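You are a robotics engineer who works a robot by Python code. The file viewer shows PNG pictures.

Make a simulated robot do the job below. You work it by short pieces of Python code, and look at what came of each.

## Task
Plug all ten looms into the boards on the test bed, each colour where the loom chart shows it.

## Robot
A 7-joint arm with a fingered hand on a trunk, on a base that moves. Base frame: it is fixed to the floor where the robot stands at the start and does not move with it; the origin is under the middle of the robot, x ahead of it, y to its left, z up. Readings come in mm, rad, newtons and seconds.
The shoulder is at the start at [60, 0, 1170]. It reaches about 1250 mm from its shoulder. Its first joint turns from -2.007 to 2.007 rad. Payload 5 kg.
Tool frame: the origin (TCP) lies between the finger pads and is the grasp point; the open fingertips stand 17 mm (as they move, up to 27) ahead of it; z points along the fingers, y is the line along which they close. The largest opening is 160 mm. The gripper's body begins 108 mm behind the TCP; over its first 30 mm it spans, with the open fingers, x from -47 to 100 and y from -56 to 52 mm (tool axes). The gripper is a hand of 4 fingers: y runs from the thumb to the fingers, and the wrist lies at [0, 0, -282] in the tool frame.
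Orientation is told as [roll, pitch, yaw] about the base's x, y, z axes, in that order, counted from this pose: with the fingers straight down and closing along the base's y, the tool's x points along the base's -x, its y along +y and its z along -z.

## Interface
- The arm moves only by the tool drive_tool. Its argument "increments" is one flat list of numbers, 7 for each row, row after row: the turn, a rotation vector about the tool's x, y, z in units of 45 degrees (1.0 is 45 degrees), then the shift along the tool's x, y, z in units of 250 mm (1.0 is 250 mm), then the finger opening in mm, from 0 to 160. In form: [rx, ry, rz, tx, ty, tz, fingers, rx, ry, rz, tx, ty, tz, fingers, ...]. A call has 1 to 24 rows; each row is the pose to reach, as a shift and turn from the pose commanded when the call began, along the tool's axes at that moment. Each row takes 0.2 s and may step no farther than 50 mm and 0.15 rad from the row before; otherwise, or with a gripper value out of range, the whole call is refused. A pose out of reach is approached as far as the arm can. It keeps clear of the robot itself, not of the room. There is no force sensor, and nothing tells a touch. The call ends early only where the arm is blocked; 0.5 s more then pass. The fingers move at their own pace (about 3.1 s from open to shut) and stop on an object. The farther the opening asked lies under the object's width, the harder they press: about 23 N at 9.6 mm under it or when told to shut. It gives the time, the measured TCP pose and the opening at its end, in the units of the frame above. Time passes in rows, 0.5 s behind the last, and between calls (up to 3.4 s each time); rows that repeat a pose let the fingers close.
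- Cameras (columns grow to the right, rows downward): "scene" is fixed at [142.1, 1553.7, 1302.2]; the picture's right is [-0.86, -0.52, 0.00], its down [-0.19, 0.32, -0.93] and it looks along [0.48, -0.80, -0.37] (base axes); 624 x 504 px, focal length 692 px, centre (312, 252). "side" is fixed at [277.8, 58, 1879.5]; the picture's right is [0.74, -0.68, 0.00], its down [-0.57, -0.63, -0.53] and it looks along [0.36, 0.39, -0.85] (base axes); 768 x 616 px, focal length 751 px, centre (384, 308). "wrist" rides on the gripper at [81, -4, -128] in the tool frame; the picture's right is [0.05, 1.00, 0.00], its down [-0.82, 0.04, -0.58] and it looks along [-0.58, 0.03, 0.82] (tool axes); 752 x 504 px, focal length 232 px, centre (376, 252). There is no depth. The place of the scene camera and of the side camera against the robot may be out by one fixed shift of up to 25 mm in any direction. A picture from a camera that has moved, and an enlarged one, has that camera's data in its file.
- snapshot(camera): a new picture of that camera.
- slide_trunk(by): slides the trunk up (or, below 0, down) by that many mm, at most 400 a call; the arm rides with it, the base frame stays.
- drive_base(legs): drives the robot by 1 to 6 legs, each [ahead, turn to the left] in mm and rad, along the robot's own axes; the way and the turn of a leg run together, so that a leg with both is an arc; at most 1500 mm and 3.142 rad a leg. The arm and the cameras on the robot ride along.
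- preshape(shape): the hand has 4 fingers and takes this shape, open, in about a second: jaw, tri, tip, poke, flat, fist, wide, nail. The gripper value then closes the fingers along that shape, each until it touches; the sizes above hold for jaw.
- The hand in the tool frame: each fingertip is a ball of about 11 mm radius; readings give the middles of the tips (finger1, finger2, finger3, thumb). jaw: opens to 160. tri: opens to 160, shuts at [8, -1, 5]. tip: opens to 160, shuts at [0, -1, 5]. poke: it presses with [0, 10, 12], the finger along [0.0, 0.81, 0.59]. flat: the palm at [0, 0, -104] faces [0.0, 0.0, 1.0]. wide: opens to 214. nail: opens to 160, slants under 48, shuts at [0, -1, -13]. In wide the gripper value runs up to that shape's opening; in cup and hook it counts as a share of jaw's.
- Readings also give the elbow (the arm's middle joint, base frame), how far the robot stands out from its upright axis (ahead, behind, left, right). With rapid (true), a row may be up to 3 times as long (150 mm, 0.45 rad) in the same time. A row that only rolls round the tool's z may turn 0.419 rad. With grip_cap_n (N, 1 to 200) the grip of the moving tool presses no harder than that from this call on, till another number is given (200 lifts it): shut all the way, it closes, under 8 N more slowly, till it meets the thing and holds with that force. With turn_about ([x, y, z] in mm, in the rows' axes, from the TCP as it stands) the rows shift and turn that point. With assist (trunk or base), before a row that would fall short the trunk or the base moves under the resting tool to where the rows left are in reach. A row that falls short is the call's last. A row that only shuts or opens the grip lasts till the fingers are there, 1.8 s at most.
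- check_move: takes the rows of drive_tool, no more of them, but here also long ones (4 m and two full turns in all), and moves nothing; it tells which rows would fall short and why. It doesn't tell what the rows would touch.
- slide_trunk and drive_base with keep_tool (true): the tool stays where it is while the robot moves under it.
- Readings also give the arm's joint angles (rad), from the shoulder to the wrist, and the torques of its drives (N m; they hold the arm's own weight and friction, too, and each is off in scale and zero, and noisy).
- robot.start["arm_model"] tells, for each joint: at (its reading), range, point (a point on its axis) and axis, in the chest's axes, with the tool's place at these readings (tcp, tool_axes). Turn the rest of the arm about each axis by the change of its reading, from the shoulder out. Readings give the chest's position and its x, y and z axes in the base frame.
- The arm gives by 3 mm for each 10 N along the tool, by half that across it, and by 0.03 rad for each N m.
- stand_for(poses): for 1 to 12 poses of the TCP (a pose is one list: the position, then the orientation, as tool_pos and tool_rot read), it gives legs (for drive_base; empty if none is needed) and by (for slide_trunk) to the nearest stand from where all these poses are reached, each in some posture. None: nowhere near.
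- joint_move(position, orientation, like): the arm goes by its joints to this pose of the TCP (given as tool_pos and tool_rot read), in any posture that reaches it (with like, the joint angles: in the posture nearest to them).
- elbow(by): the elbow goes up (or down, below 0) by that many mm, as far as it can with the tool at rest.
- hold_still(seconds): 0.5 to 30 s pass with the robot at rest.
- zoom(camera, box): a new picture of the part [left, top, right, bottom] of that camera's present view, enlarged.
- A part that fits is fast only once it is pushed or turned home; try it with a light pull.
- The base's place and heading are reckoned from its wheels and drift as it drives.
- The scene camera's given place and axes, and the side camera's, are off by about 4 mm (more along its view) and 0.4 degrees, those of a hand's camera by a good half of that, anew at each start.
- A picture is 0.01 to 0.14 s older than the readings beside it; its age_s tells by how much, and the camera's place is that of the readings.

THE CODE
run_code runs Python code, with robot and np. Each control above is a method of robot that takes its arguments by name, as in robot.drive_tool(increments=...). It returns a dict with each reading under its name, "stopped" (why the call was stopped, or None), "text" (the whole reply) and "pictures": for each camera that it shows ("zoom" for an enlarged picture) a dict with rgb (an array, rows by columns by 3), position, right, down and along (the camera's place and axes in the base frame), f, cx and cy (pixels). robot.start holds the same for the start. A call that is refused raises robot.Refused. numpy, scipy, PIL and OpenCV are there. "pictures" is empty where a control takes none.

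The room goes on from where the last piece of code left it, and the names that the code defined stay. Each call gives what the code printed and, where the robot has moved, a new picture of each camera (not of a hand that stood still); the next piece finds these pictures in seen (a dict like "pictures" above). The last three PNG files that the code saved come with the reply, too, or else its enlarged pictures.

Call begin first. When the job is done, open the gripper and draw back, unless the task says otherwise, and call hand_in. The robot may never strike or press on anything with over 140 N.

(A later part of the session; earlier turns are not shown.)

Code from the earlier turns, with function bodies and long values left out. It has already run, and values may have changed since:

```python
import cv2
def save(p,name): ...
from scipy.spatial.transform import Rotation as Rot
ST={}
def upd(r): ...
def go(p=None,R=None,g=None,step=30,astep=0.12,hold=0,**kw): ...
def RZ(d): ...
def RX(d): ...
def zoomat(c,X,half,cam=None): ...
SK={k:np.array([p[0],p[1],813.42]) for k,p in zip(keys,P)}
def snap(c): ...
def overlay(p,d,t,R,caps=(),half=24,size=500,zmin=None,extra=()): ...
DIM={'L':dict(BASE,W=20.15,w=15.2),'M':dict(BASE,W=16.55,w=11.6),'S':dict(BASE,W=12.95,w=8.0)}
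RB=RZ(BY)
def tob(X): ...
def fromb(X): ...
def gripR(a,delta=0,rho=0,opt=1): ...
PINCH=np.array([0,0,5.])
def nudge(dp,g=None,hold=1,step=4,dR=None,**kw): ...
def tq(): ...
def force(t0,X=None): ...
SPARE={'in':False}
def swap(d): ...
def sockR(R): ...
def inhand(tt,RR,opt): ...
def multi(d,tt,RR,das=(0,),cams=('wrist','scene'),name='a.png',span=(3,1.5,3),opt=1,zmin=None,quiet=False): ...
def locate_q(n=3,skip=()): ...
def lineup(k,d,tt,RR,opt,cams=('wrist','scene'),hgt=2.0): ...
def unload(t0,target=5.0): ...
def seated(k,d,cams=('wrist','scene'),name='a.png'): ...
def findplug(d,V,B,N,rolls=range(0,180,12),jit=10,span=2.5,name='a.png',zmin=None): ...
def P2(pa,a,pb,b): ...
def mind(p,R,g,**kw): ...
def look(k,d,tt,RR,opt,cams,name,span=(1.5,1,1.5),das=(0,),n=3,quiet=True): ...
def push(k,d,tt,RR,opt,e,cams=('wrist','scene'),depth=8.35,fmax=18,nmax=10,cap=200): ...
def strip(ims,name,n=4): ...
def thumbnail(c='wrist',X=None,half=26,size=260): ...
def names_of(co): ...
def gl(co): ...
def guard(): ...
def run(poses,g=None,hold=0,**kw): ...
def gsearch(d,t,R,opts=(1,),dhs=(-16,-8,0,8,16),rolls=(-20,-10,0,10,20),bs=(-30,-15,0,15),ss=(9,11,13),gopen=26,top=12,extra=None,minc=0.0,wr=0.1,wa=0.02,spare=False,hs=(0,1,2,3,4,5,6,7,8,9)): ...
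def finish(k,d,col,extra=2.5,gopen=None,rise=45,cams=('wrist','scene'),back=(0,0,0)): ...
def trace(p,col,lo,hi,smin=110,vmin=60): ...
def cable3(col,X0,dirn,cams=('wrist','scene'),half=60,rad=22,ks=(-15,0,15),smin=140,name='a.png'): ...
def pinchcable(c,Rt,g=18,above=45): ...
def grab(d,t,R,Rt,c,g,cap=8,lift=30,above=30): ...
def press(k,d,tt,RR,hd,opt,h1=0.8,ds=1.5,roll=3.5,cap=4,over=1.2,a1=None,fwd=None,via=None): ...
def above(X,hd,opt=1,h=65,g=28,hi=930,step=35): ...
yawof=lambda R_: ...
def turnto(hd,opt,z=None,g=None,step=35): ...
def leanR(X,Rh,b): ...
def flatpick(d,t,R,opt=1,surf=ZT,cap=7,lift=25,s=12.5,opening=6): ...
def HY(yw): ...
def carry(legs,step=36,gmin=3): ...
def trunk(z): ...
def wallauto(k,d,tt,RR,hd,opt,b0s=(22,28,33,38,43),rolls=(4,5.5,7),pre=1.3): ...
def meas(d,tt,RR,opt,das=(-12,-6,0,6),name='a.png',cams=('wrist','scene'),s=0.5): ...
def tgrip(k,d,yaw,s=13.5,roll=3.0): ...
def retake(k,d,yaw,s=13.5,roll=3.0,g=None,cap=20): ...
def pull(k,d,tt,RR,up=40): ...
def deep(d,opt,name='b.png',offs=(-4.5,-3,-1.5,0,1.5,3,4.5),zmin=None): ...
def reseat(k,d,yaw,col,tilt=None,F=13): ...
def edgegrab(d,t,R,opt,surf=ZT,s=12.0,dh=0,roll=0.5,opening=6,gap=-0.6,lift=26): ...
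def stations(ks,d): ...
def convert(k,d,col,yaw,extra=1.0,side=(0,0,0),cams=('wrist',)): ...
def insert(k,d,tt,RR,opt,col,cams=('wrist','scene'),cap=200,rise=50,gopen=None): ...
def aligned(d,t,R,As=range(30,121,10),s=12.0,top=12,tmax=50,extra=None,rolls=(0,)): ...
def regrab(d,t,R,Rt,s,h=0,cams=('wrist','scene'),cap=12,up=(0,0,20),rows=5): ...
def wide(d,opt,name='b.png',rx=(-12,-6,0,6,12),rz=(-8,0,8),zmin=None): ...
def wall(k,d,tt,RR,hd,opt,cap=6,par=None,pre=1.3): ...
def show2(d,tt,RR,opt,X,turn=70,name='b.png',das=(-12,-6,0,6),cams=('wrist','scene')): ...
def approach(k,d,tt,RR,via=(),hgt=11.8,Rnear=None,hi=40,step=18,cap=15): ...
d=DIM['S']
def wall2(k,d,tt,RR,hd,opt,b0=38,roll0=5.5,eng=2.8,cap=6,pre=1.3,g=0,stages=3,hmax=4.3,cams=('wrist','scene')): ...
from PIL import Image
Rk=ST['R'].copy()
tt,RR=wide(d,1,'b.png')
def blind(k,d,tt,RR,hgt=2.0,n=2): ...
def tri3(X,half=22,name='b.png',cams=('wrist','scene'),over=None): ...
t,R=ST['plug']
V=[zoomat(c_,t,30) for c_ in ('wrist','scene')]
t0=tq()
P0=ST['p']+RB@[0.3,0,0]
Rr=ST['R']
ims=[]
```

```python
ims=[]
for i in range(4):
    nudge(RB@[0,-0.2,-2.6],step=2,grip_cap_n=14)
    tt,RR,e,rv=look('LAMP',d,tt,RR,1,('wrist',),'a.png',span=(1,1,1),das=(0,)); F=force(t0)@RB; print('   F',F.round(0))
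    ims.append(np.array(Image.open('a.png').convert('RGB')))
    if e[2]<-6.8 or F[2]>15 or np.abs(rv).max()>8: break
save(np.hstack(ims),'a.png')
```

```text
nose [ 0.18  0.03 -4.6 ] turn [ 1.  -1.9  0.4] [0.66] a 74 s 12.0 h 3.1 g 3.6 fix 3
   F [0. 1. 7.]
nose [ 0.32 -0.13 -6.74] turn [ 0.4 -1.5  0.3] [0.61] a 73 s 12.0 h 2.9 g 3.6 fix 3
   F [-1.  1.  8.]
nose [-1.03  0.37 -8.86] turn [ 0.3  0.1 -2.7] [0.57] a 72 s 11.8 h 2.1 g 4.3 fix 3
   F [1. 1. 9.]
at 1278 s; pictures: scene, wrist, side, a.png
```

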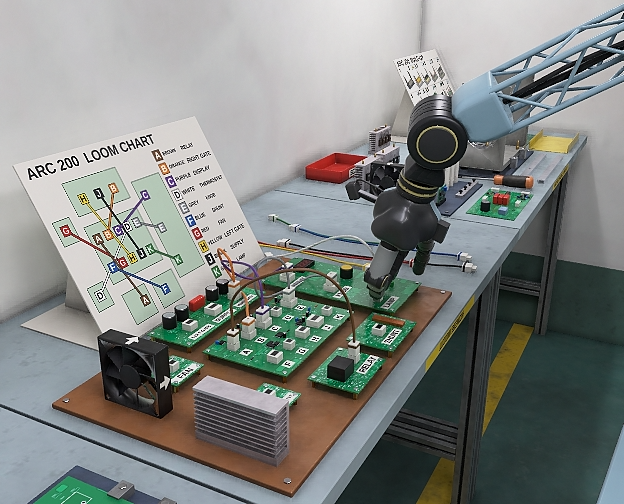

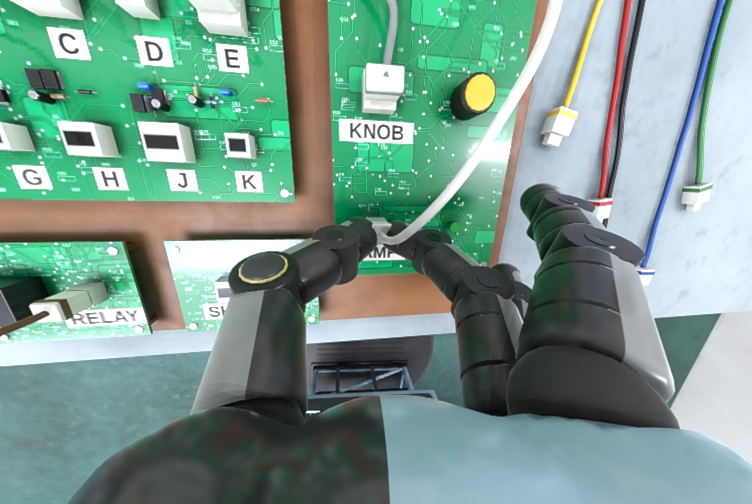

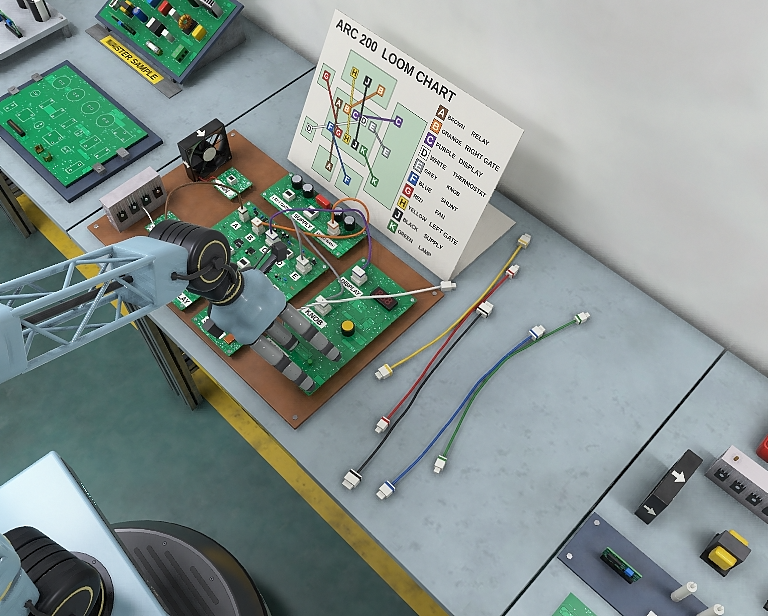

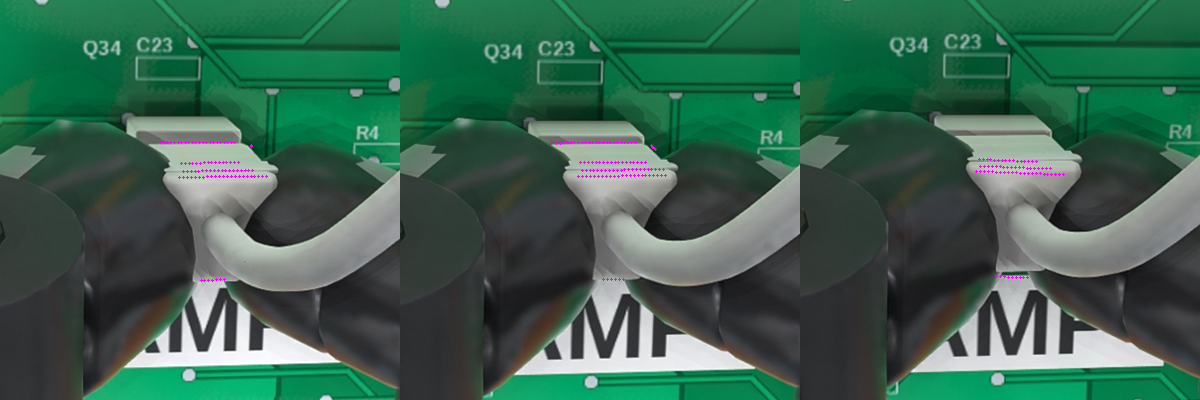

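```python
unload(ST['t0'],target=2)
nudge([0,0,0],g=d['W']+8,hold=3,grip_cap_n=200); SPARE['in']=False
nudge([0,0,14],step=4,hold=0); nudge(RB@[-8,0,22],step=8,hold=1)
e=seated('LAMP',d)
nudge(RB@[-45,0,10],step=15,hold=0); go(fromb(np.array([-170,-180,980.])),HY(184),step=30,hold=1)
ims=[zoomat('scene',fromb(np.array([10,-225,840.])),170)['rgb'],zoomat('side',fromb(np.array([10,-225,830.])),190)['rgb']]
save(np.hstack([cv2.resize(i,(780,630)) for i in ims]),'b.png')
```

```text
LAMP shoulder [ 0.19 -0.85  0.16] turn [-0.8 -1.8  0.6] [0.53, 0.52]
at 1285 s; pictures: scene, wrist, side, a.png, b.png
```

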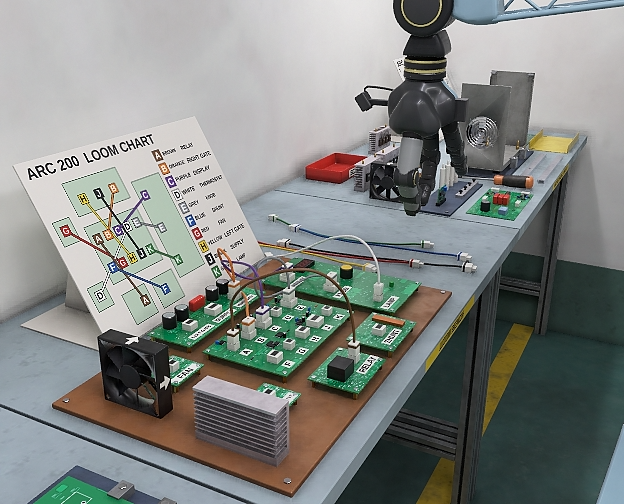

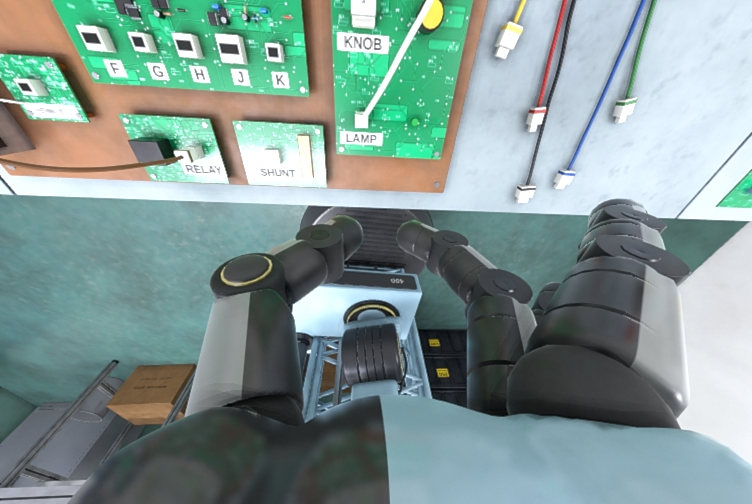

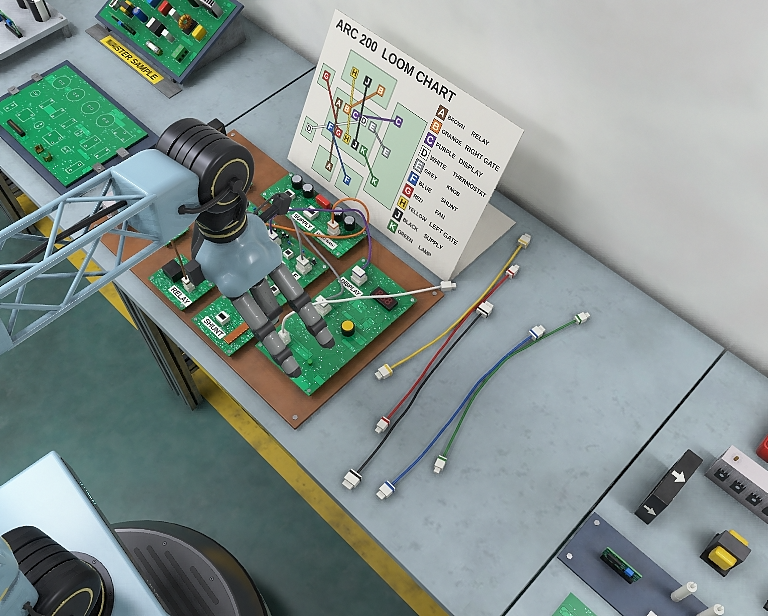

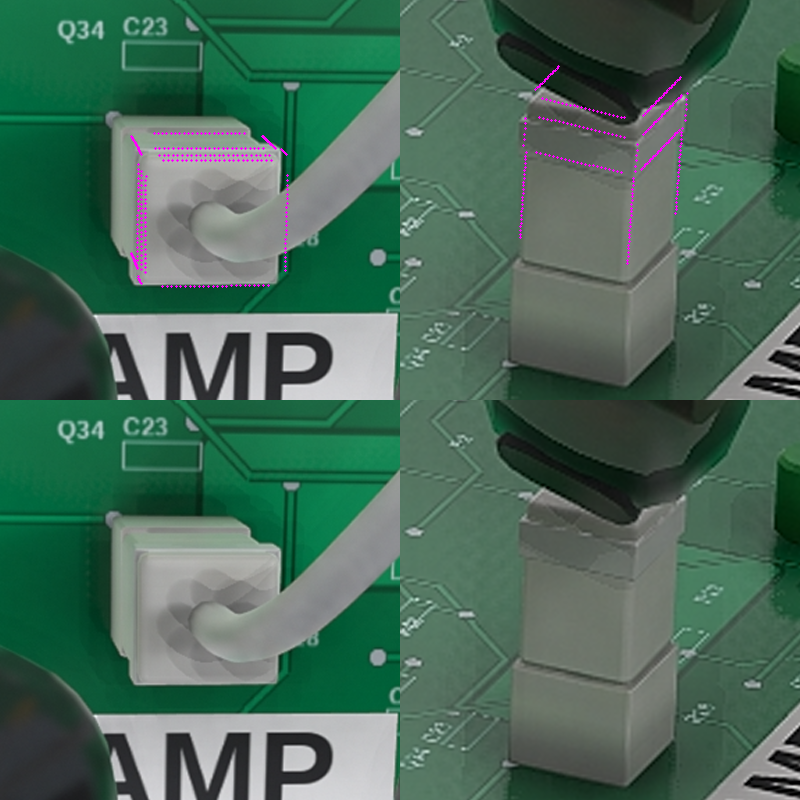

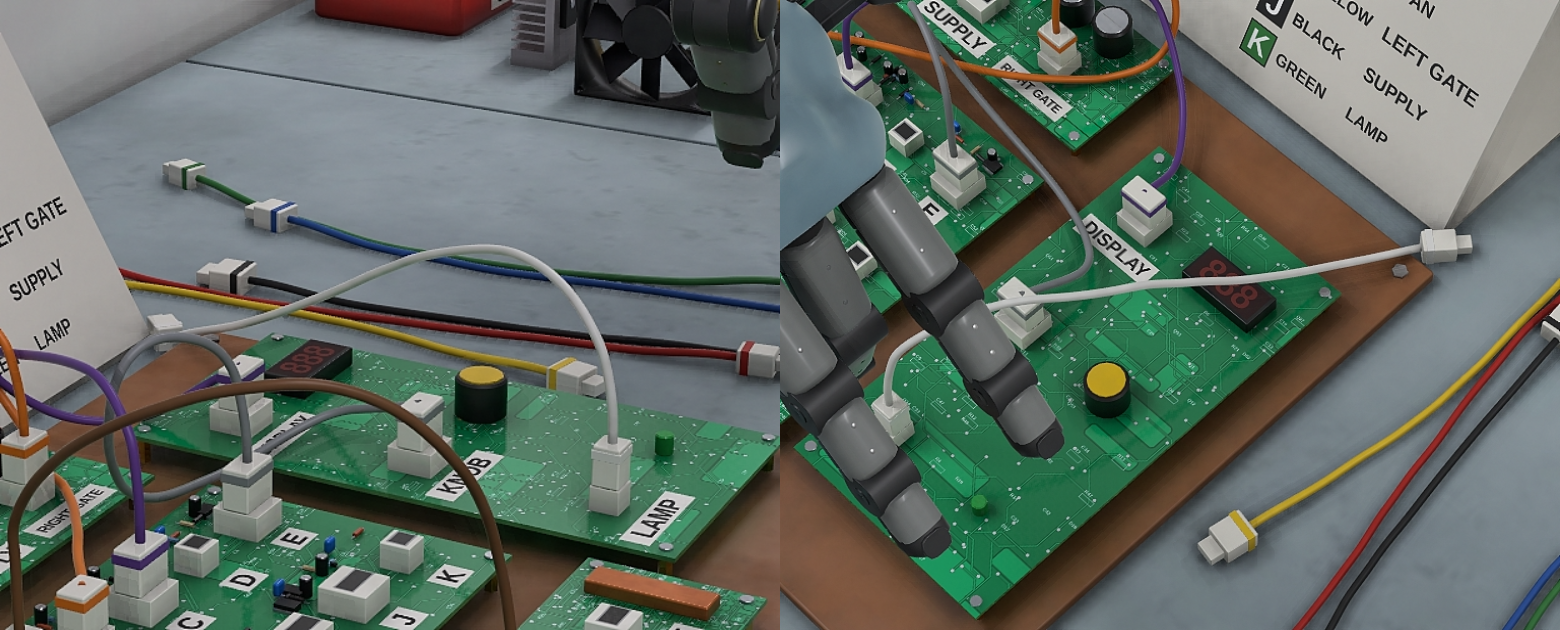

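```python
d=DIM['S']; p,Rt,t,Q=tgrip('LAMP',d,180); SPARE['in']=False
go(p+RB@[-45,0,60],Rt,g=d['W']+9,step=30,hold=0); go(p+RB@[-20,0,36],Rt,step=12,hold=0); go(p+[0,0,26],Rt,step=8,hold=0)
tt,RR=retake('LAMP',d,180,s=12.5,cap=16)
tt,RR=pull('LAMP',d,tt,RR); print(ST['r']['fingertips'])
```

```text
offset [-1.58 -1.34  0.88]
closed 8.8
pull F 1 g 8.6
bed [-118.99 -165.58  854.03] n [-0.  0. -1.] [0.65, 0.49] a=89.5 pinch [-12.31  -0.18  -0.42] y [-0.05  1.    0.01] g 8.6
[[30.0, 99.3, 3.2], [-0.5, 13.6, 5.9], [-29.5, 99.8, 2.9], [0.0, -16.5, 3.3]]
at 1296 s; pictures: scene, wrist, side, b.png
```

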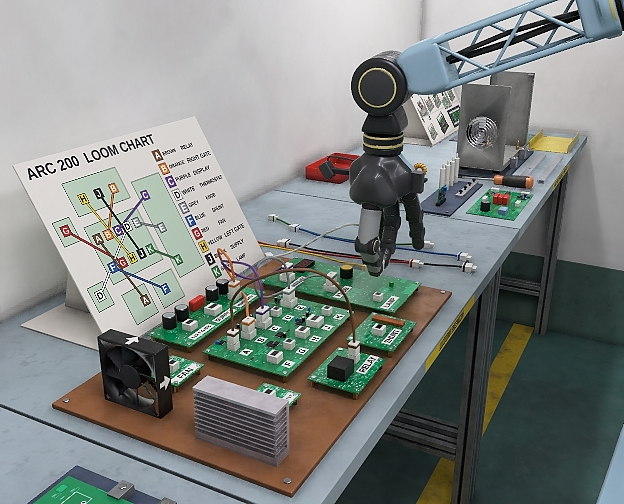

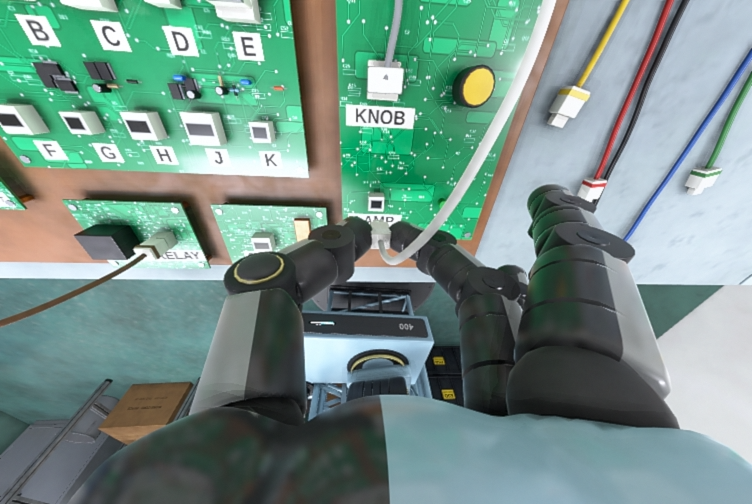

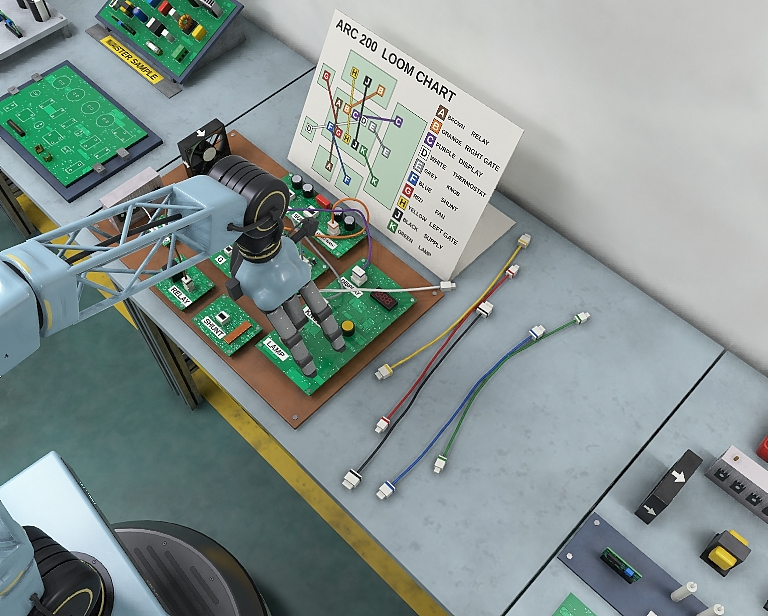

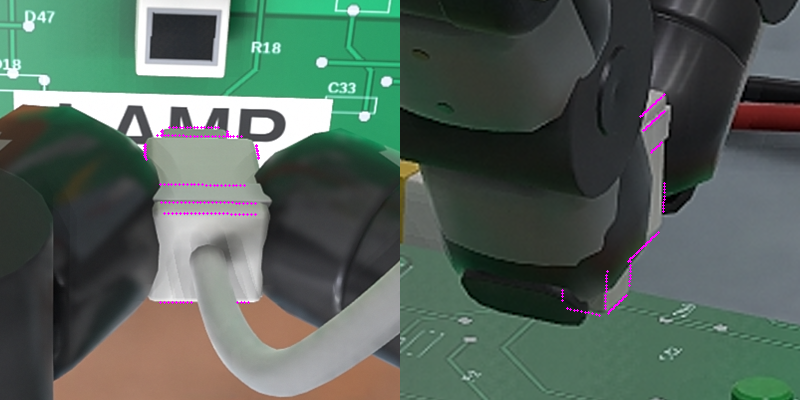

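```python
B_=lambda x,y,z: fromb(np.array([x,y,z],float))
ST['g']=3.5; trunk(880)
carry([[(B_(-70,-195,950),184),(B_(-10,-225,1050),184),(B_(0,-230,1130),184)],[(B_(-110,-190,1130),250)],[(B_(-215,-95,1130),364)]])
nudge([0,0,0],hold=2)
save(np.hstack([cv2.resize(zoomat(c_,B_(-260,-95,1000),190)['rgb'],(780,630)) for c_ in ('scene','side')]),'a.png')
```

```text
trunk None 878.3 [-0.34  0.11 -0.17  2.04 -0.03  0.99  1.68]
g 8.3 g 8.4 g 8.8
at 1307 s; pictures: scene, wrist, side, a.png
```

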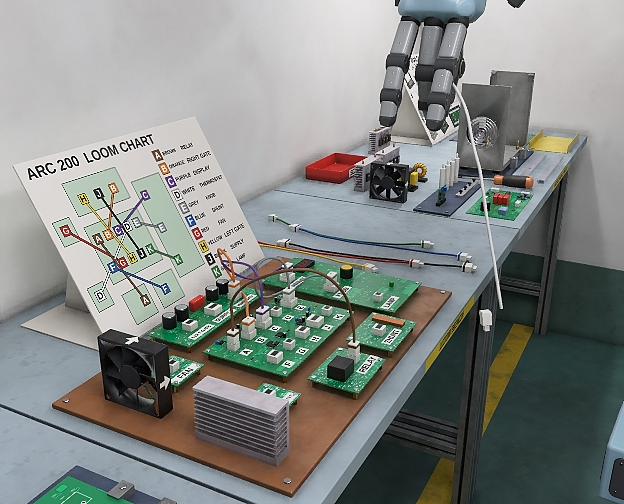

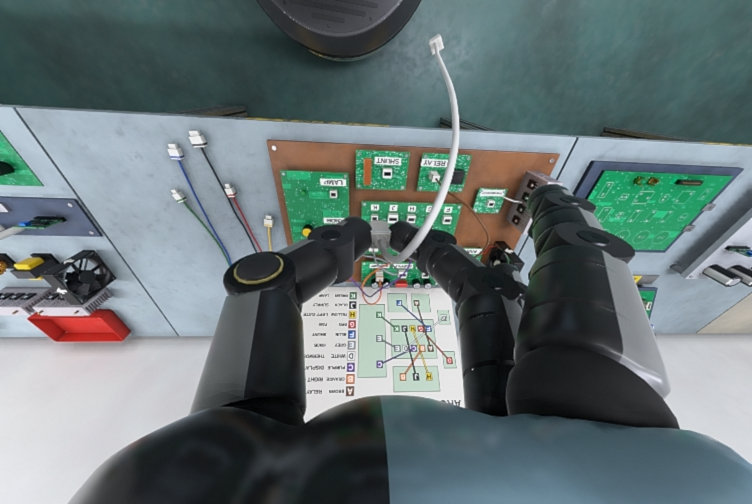

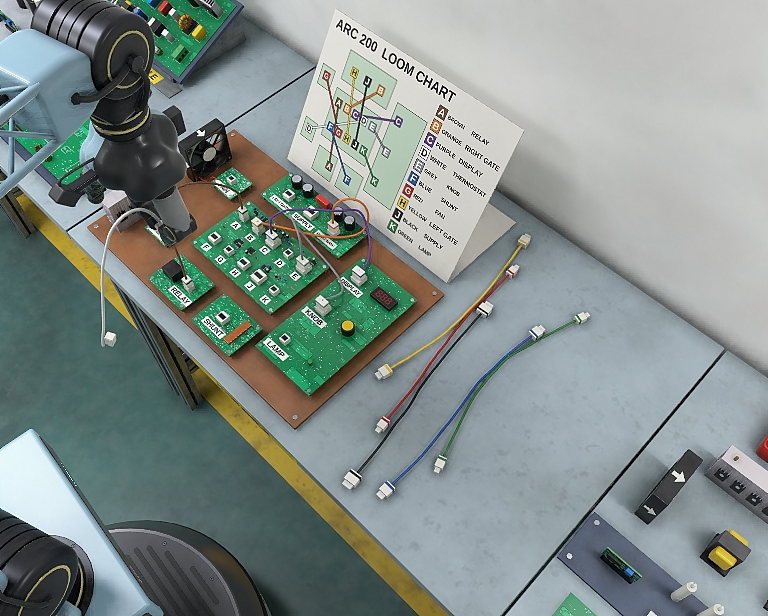

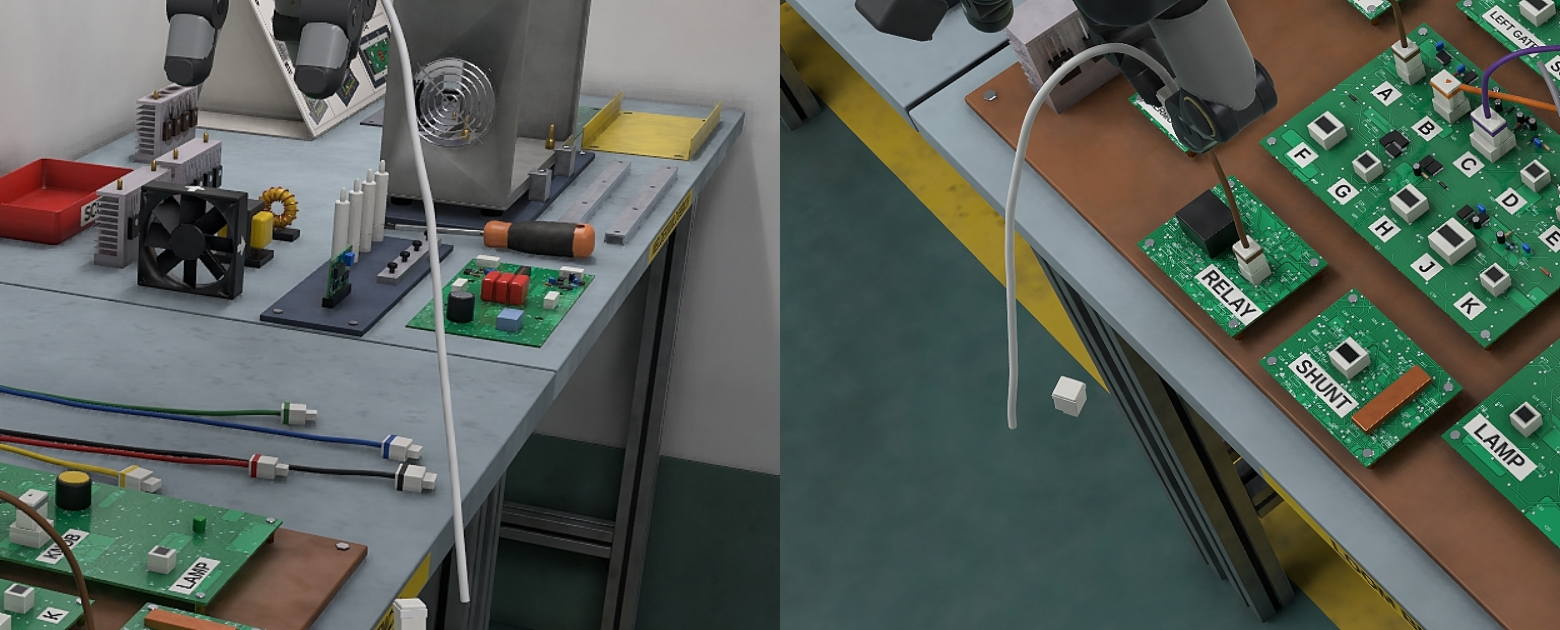

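```python
upd(robot.hold_still(seconds=3))
save(np.hstack([cv2.resize(zoomat(c_,B_(-300,-60,900),90)['rgb'],(520,420)) for c_ in ('scene','side','wrist')]),'a.png'); print(ST['r']['grip_width'])
```

```text
8.6
at 1314 s; pictures: scene, wrist, side, a.png
```

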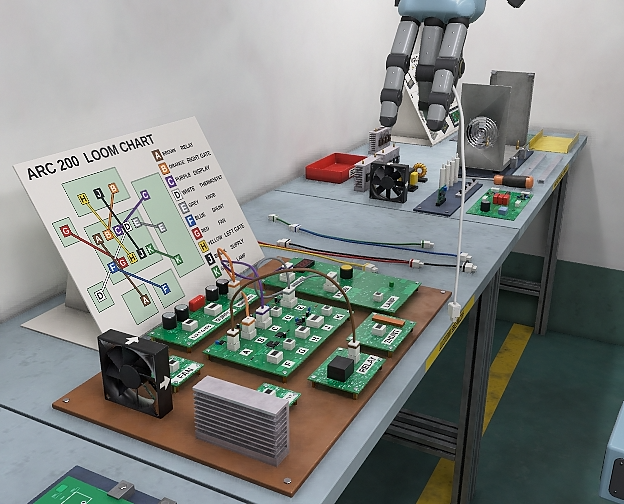

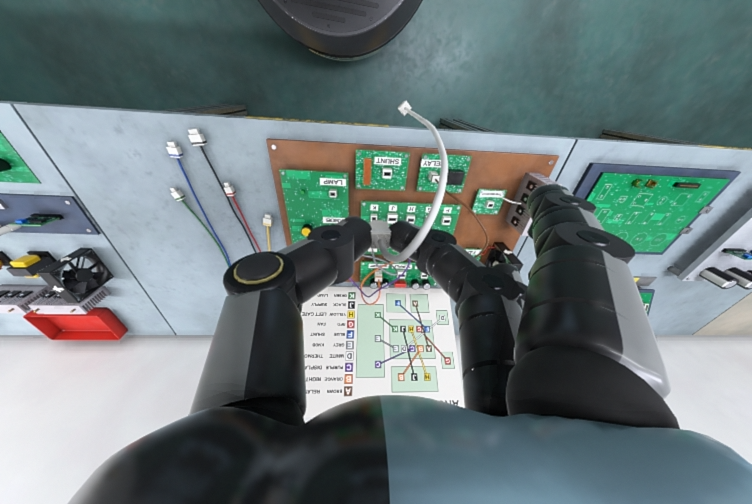

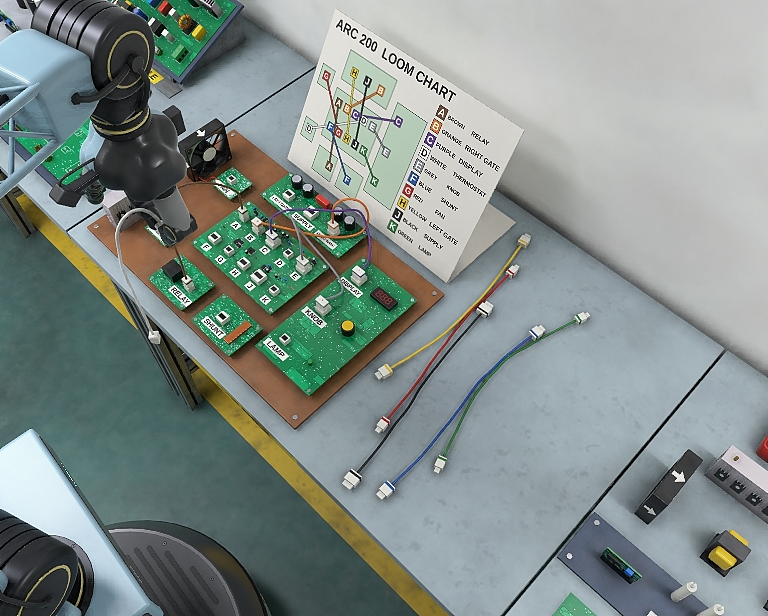

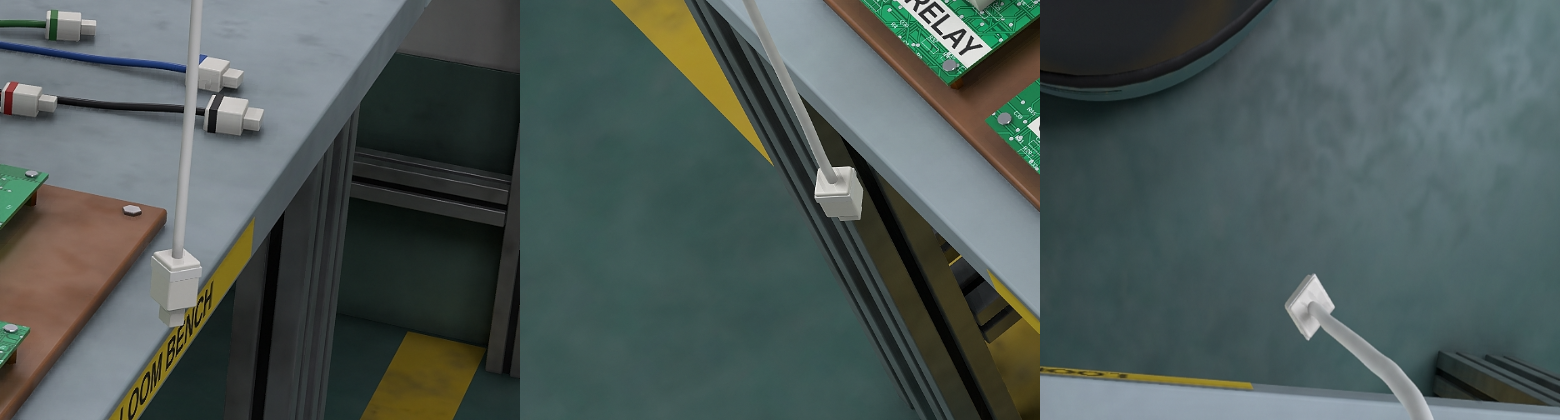

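```python
carry([[(B_(-240,-112,1100),364),(B_(-240,-112,985),364)]],step=25)
carry([[(B_(-190,-105,940),364),(B_(-110,-90,900),364)]],step=20)
approach('K',d,tt,RR,hi=25,cap=16)
tt,RR,e=lineup('K',d,tt,RR,1,cams=('wrist',),hgt=2.3)
```

```text
Traceback (most recent call last):
  File "code226", line 1, in <module>
    carry([[(B_(-240,-112,1100),364),(B_(-240,-112,985),364)]],step=25)
    ~~~~~^^^^^^^^^^^^^^^^^^^^^^^^^^^^^^^^^^^^^^^^^^^^^^^^^^^^^^^^^^^^^^
  File "code137", line 11, in carry
    way=[(np.array(X_,float),HY(y_)) for X_,y_ in leg]; s=chk(way); assert s.startswith('every'),s
                                                                           ~~~~~~~~~~~~^^^^^^^^^
AssertionError: would fall short: row 1, 2 (row 1: the arm would meet the robot's body; short by 15.0 mm and 0.0 rad; another posture of the arm reaches the last pose; with assist the robot looks for a place from which the rows are in reach)
fingertips at the last pose, as now bent (base frame): [[414.0, 775.0, 987.0], [450.0, 692.0, 980.0], [474.0, 775.0, 985.0], [452.0, 662.0, 981.0]]
at 1314 s; pictures: scene, wrist, side
```

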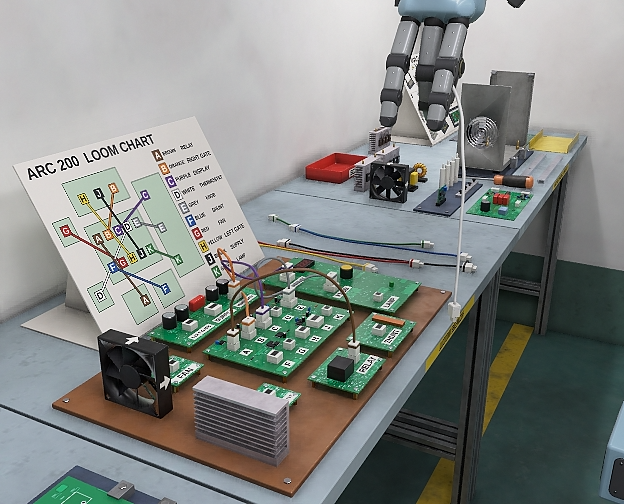

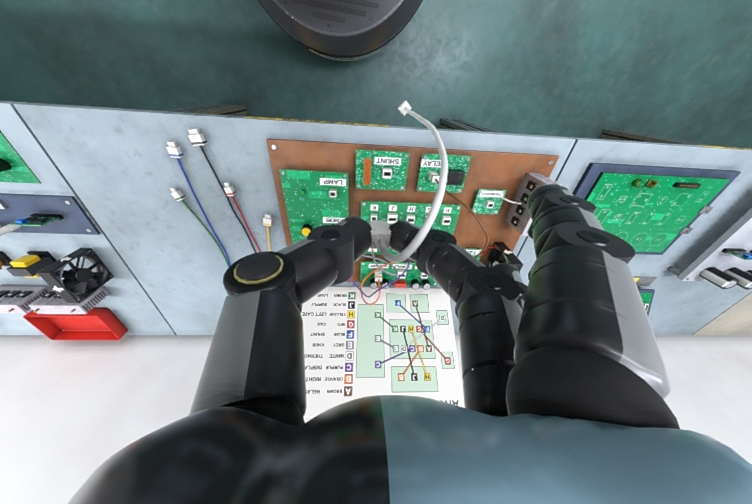

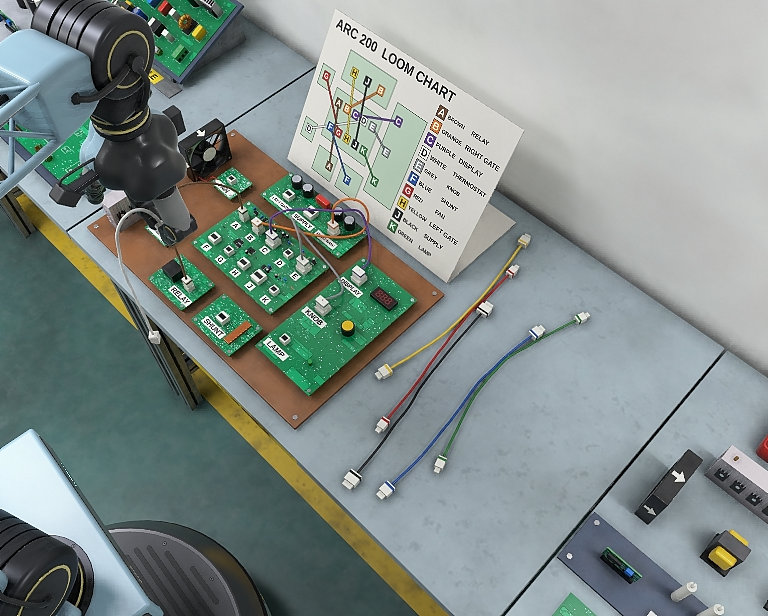

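```python
carry([[(B_(-215,-110,1100),364),(B_(-215,-110,990),364)]],step=25)
carry([[(B_(-185,-105,945),364),(B_(-110,-90,900),364)]],step=20)
approach('K',d,tt,RR,hi=25,cap=16)
tt,RR,e=lineup('K',d,tt,RR,1,cams=('wrist',),hgt=2.3)
```

```text
g 8.6 g 8.7 seat clear [(8.1, 'mainb', 'tnail'), (8.3, 'mid', 'spn-30'), (9.6, 'mainb', 'fnail'), (9.8, 'sJ', 'ftip')]
nose [-0.38  0.76  3.61] turn [-1.5 -1.3 -0.6] [0.69] a 88 s 12.4 h -0.2 g 8.7 fix 3
nose [-0.13  0.34  2.46] turn [ 0. -0. -0.] [0.68] a 88 s 12.4 h -0.2 g 8.7 fix 3
at 1322 s; pictures: scene, wrist, side, a.png
```

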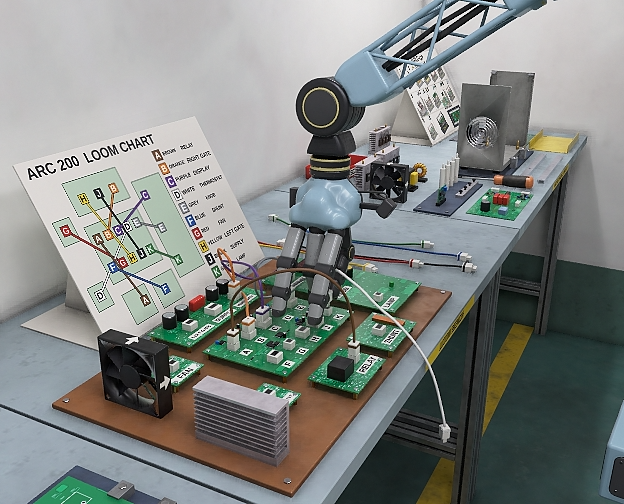

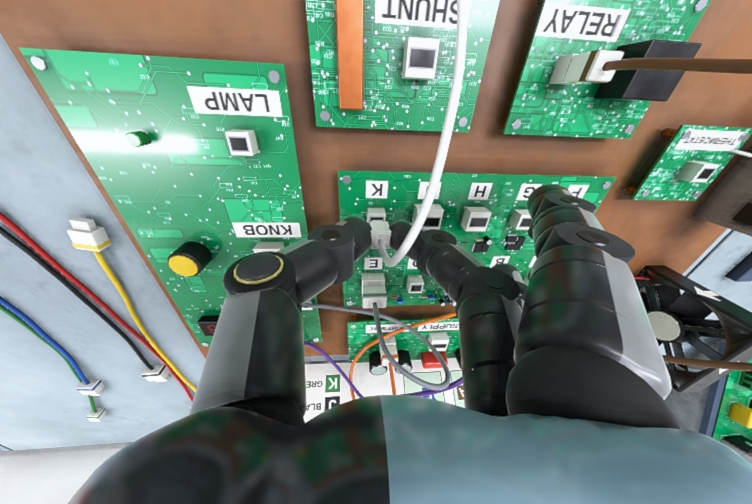

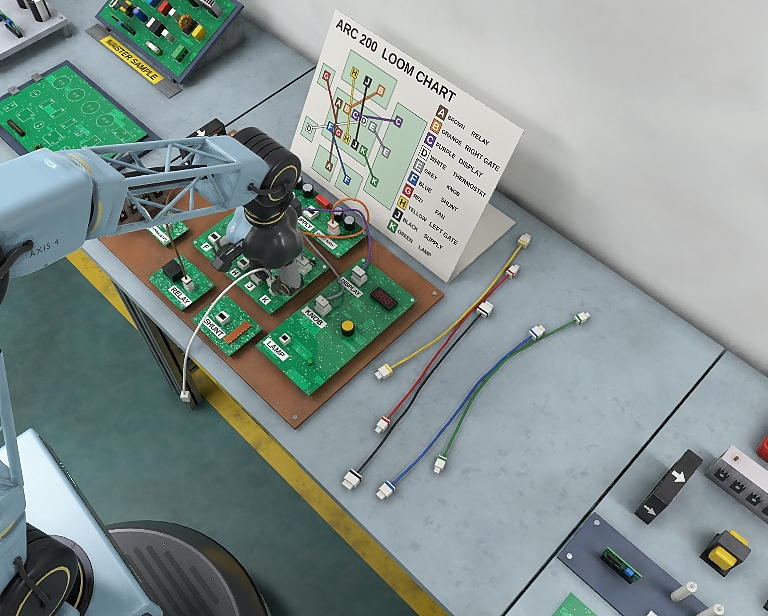

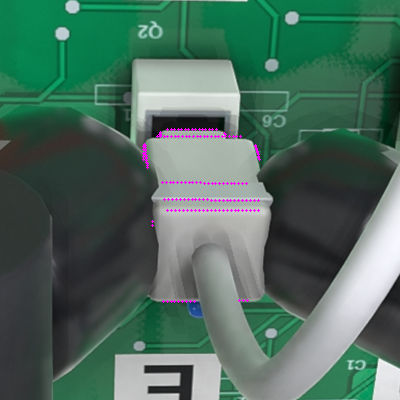

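```python
tt,RR,e=push('K',d,tt,RR,1,e,cams=('wrist',),cap=18,depth=7.0); assert e[2]<-6
e=finish('K',d,'white (parked)',extra=0.5,rise=45,back=RB@[12,0,0])
```

```text
nose [-0.01  0.54 -0.14] turn [ 0.1  0.1 -0.1] [0.64] a 88 s 12.4 h -0.1 g 8.7 fix 3
    F [ 1. -0. -0.] cmd 3.0
nose [-0.92 -0.45 -2.1 ] turn [-1.5  2.9 -1. ] [0.55] a 91 s 12.6 h -0.0 g 8.7 fix 3
    F [ 1. -1.  1.] cmd 5.2
nose [-0.01 -0.24 -3.71] turn [-1.9  2.4  0.7] [0.56] a 91 s 12.3 h -0.3 g 9.0 fix 3
    F [ 1. -0.  4.] cmd 8.2
nose [-0.19  0.1  -5.57] turn [-0.1  3.7 -0.4] [0.76] a 92 s 12.0 h -0.9 g 9.0 fix 3
    F [ 0. -0.  8.] cmd 11.2
nose [ 2.63  0.09 -8.72] turn [-2.2 -6.2 -0.9] [0.63] a 82 s 11.8 h -0.8 g 9.0 fix 3
    F [1. 0. 6.] cmd 14.2
press [1. 0. 7.] unload [1. 0. 7.]
K shoulder [-0.18 -0.06 -0.01] turn [-0.3 -0.9 -1. ] [0.61, 0.8]
at 1332 s; pictures: scene, wrist, side, b.png, a.png
```

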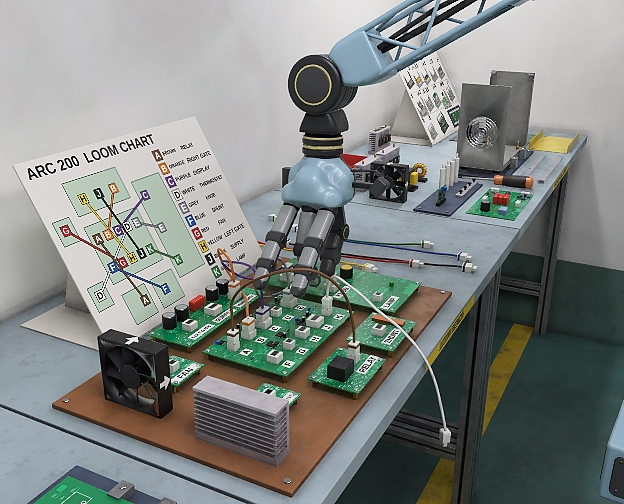

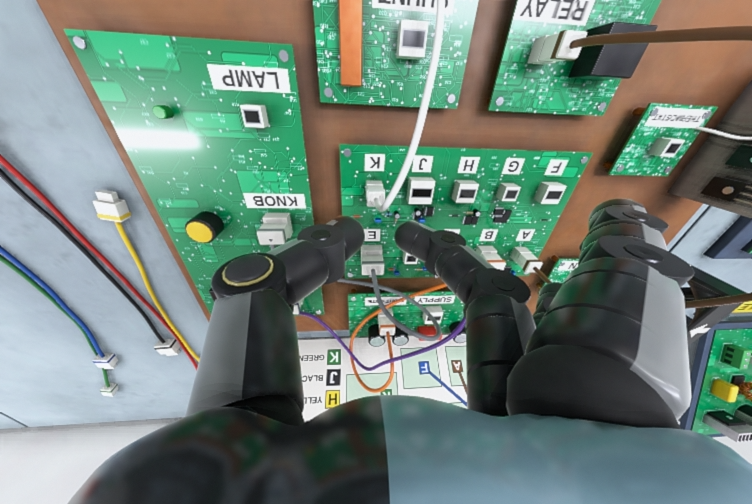

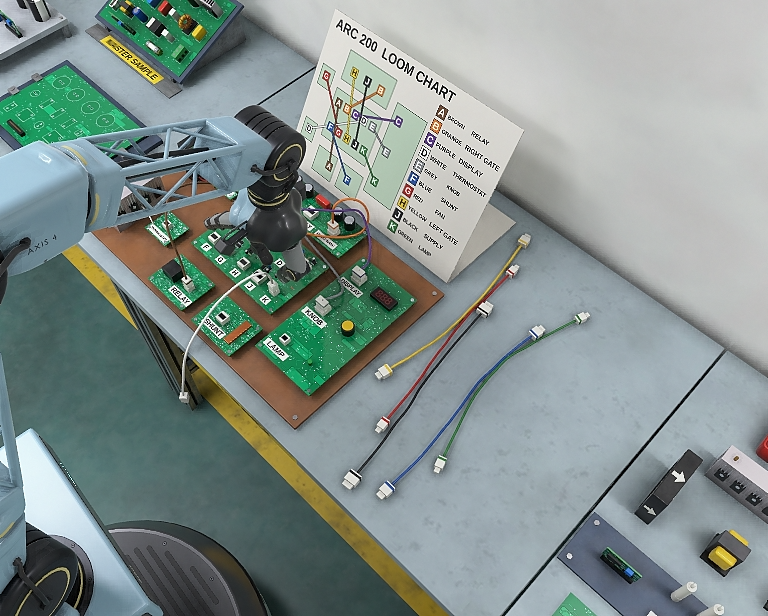

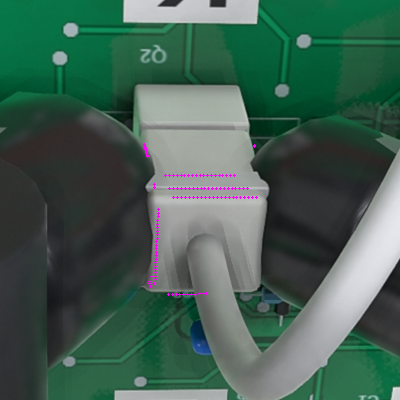

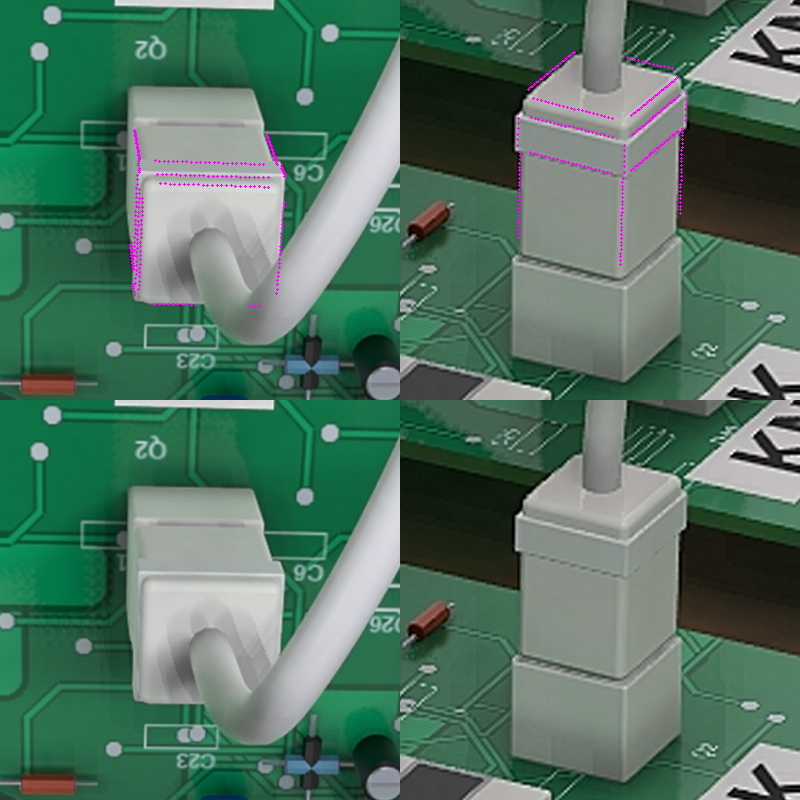

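```python
nudge(RB@[8,-22,20],step=12,hold=0); nudge([0,0,75],step=25,hold=1)
def hangfind(col,px_scene,px_side,cams=('scene','side'),show=True):
    X=P2(snap('scene'),px_scene,snap('side'),px_side); print(tob(X)); V=[zoomat(c_,X,26) for c_ in cams]
    save(np.hstack([cv2.resize(p['rgb'],(624,504)) for p in V]),'b.png'); return X,V
X,V=hangfind('white',(445,437),(184,398))
```

```text
[-279.13  -51.88  662.44]
at 1334 s; pictures: scene, wrist, side, b.png
```

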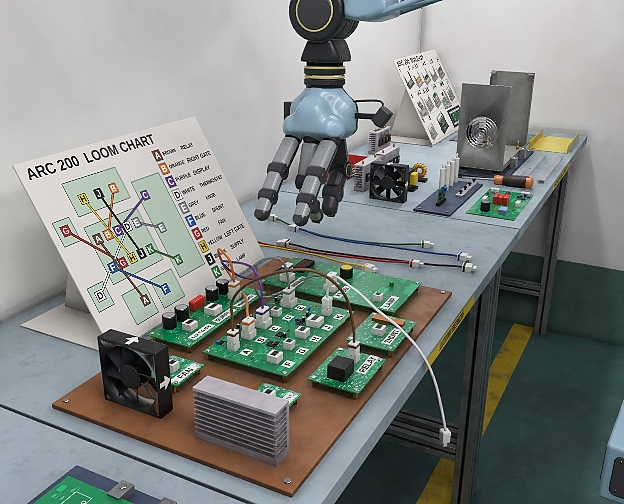

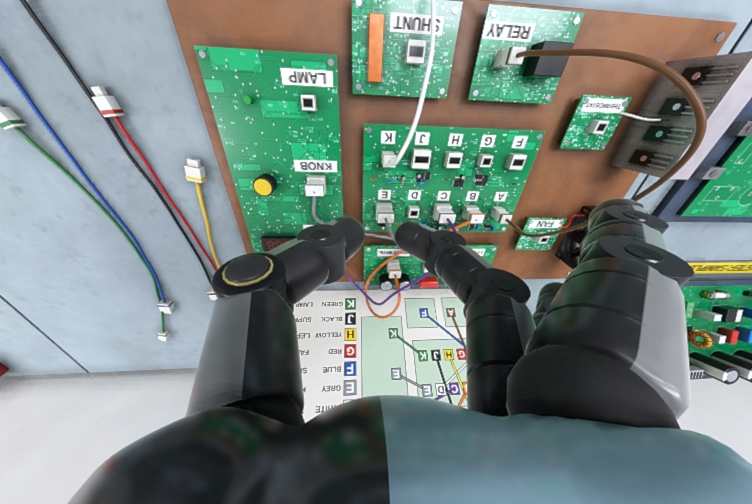

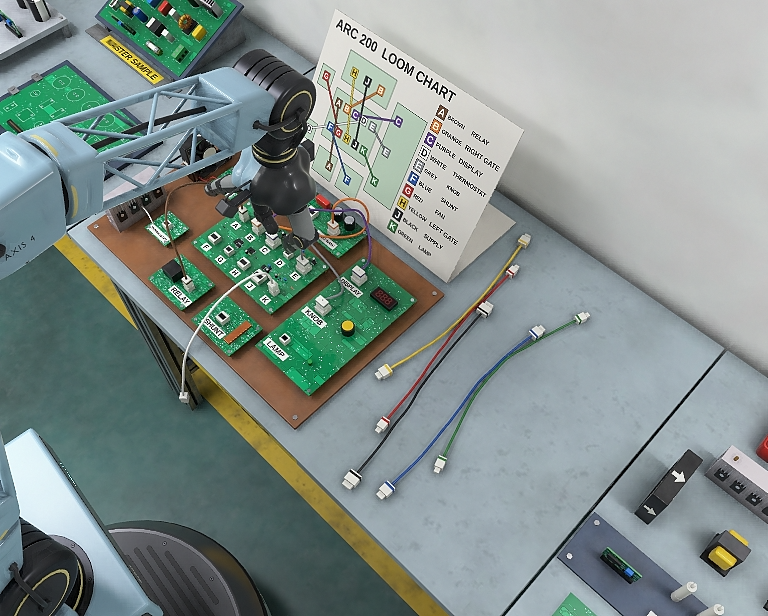

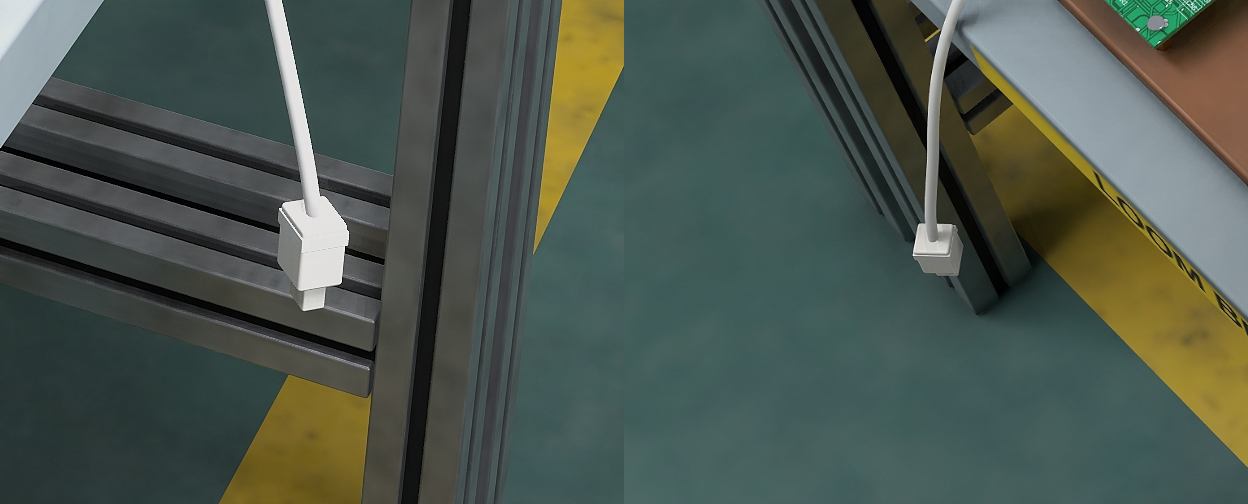

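```python
B=P2(V[0],(313,212),V[1],((934-624)*768/624,237*616/504)); N=B+(X-B)/np.linalg.norm(X-B)*26
N=P2(V[0],(313,304),V[1],((941-624)*768/624,270*616/504)); print(tob(B),tob(N),np.linalg.norm(B-N))
t,R=findplug(d,V,B,N,jit=8)
print(R.T@RB)
def hangsearch(d,t,R,s=12.0,top=14,minc=3,rolls=(-20,-15,-10,-5,0,5,10,15,20),As=range(40,131,5),extra=None,js=range(4),yr=(112,450),wro=0.9):
    out=[]
    for j in js:
        dd=swap(d) if j%2 else d; Rj=R@RX(90*j)
        for a in As:
            for ro in rolls:
                Rt=Rj@gripR(a,0,0,1)@RX(-ro-3); tilt=np.degrees(np.arccos(-Rt[2,2])); yw=yawof(Rt)
                if tilt>45 or not yr[0]<yw<yr[1]: continue
                p=t-R[:,0]*s-Rt@PINCH; SPARE['in']=False; m=mind(p,Rt,dd['W']+11,extra=extra)
                if m[0]<minc: continue
                SPARE['in']=True; m2=mind(p,Rt,dd['W']-4,extra=extra)
                if m2[0]<minc: continue
                out.append((round(abs(a-90)+wro*abs(ro)+0.03*ro*ro,1),j,'t' if j%2 else 'w',a,ro,'yaw %.0f tilt %.0f'%(yw,tilt),m,m2))
    out.sort(); SPARE['in']=False; seen_={}
    for o in out:
        seen_[o[1]]=seen_.get(o[1],0)+1
        if seen_[o[1]]<=top//4+1: print(o)
    return out
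o=hangsearch(d,t,R)
```

```text
[-277.88  -52.67  673.46] [-280.56  -51.18  648.02] 25.62462723802528
bed [-278.38  -52.58  655.51] heading -125 slant 88 roll 8 [0.52, 0.61]
[[-0.02 -0.03 -1.  ]
 [ 0.69 -0.73  0.  ]
 [-0.73 -0.69  0.03]]
(30.0, 1, 't', 60, 0, 'yaw 138 tilt 31', (5.1, 'table', 'tprox'), (8.0, 'table', 'tprox'))
(30.0, 2, 'w', 120, 0, 'yaw 407 tilt 28', (6.0, 'table', 'tprox'), (9.1, 'table', 'tprox'))
(30.2, 2, 'w', 115, -5, 'yaw 407 tilt 23', (3.7, 'table', 'tprox'), (7.5, 'table', 'tprox'))
(35.0, 1, 't', 55, 0, 'yaw 138 tilt 36', (10.0, 'table', 'tprox'), (12.9, 'table', 'tprox'))
(35.0, 2, 'w', 125, 0, 'yaw 407 tilt 33', (10.6, 'table', 'tprox'), (13.7, 'table', 'tprox'))
(35.2, 1, 't', 60, -5, 'yaw 138 tilt 30', (7.6, 'table', 'tprox'), (11.2, 'table', 'tprox'))
(35.2, 2, 'w', 120, -5, 'yaw 407 tilt 28', (8.1, 'table', 'tprox'), (11.8, 'table', 'tprox'))
(37.0, 1, 't', 65, -10, 'yaw 138 tilt 26', (5.2, 'table', 'tprox'), (9.4, 'table', 'tprox'))
at 1334 s; pictures: a.png
```

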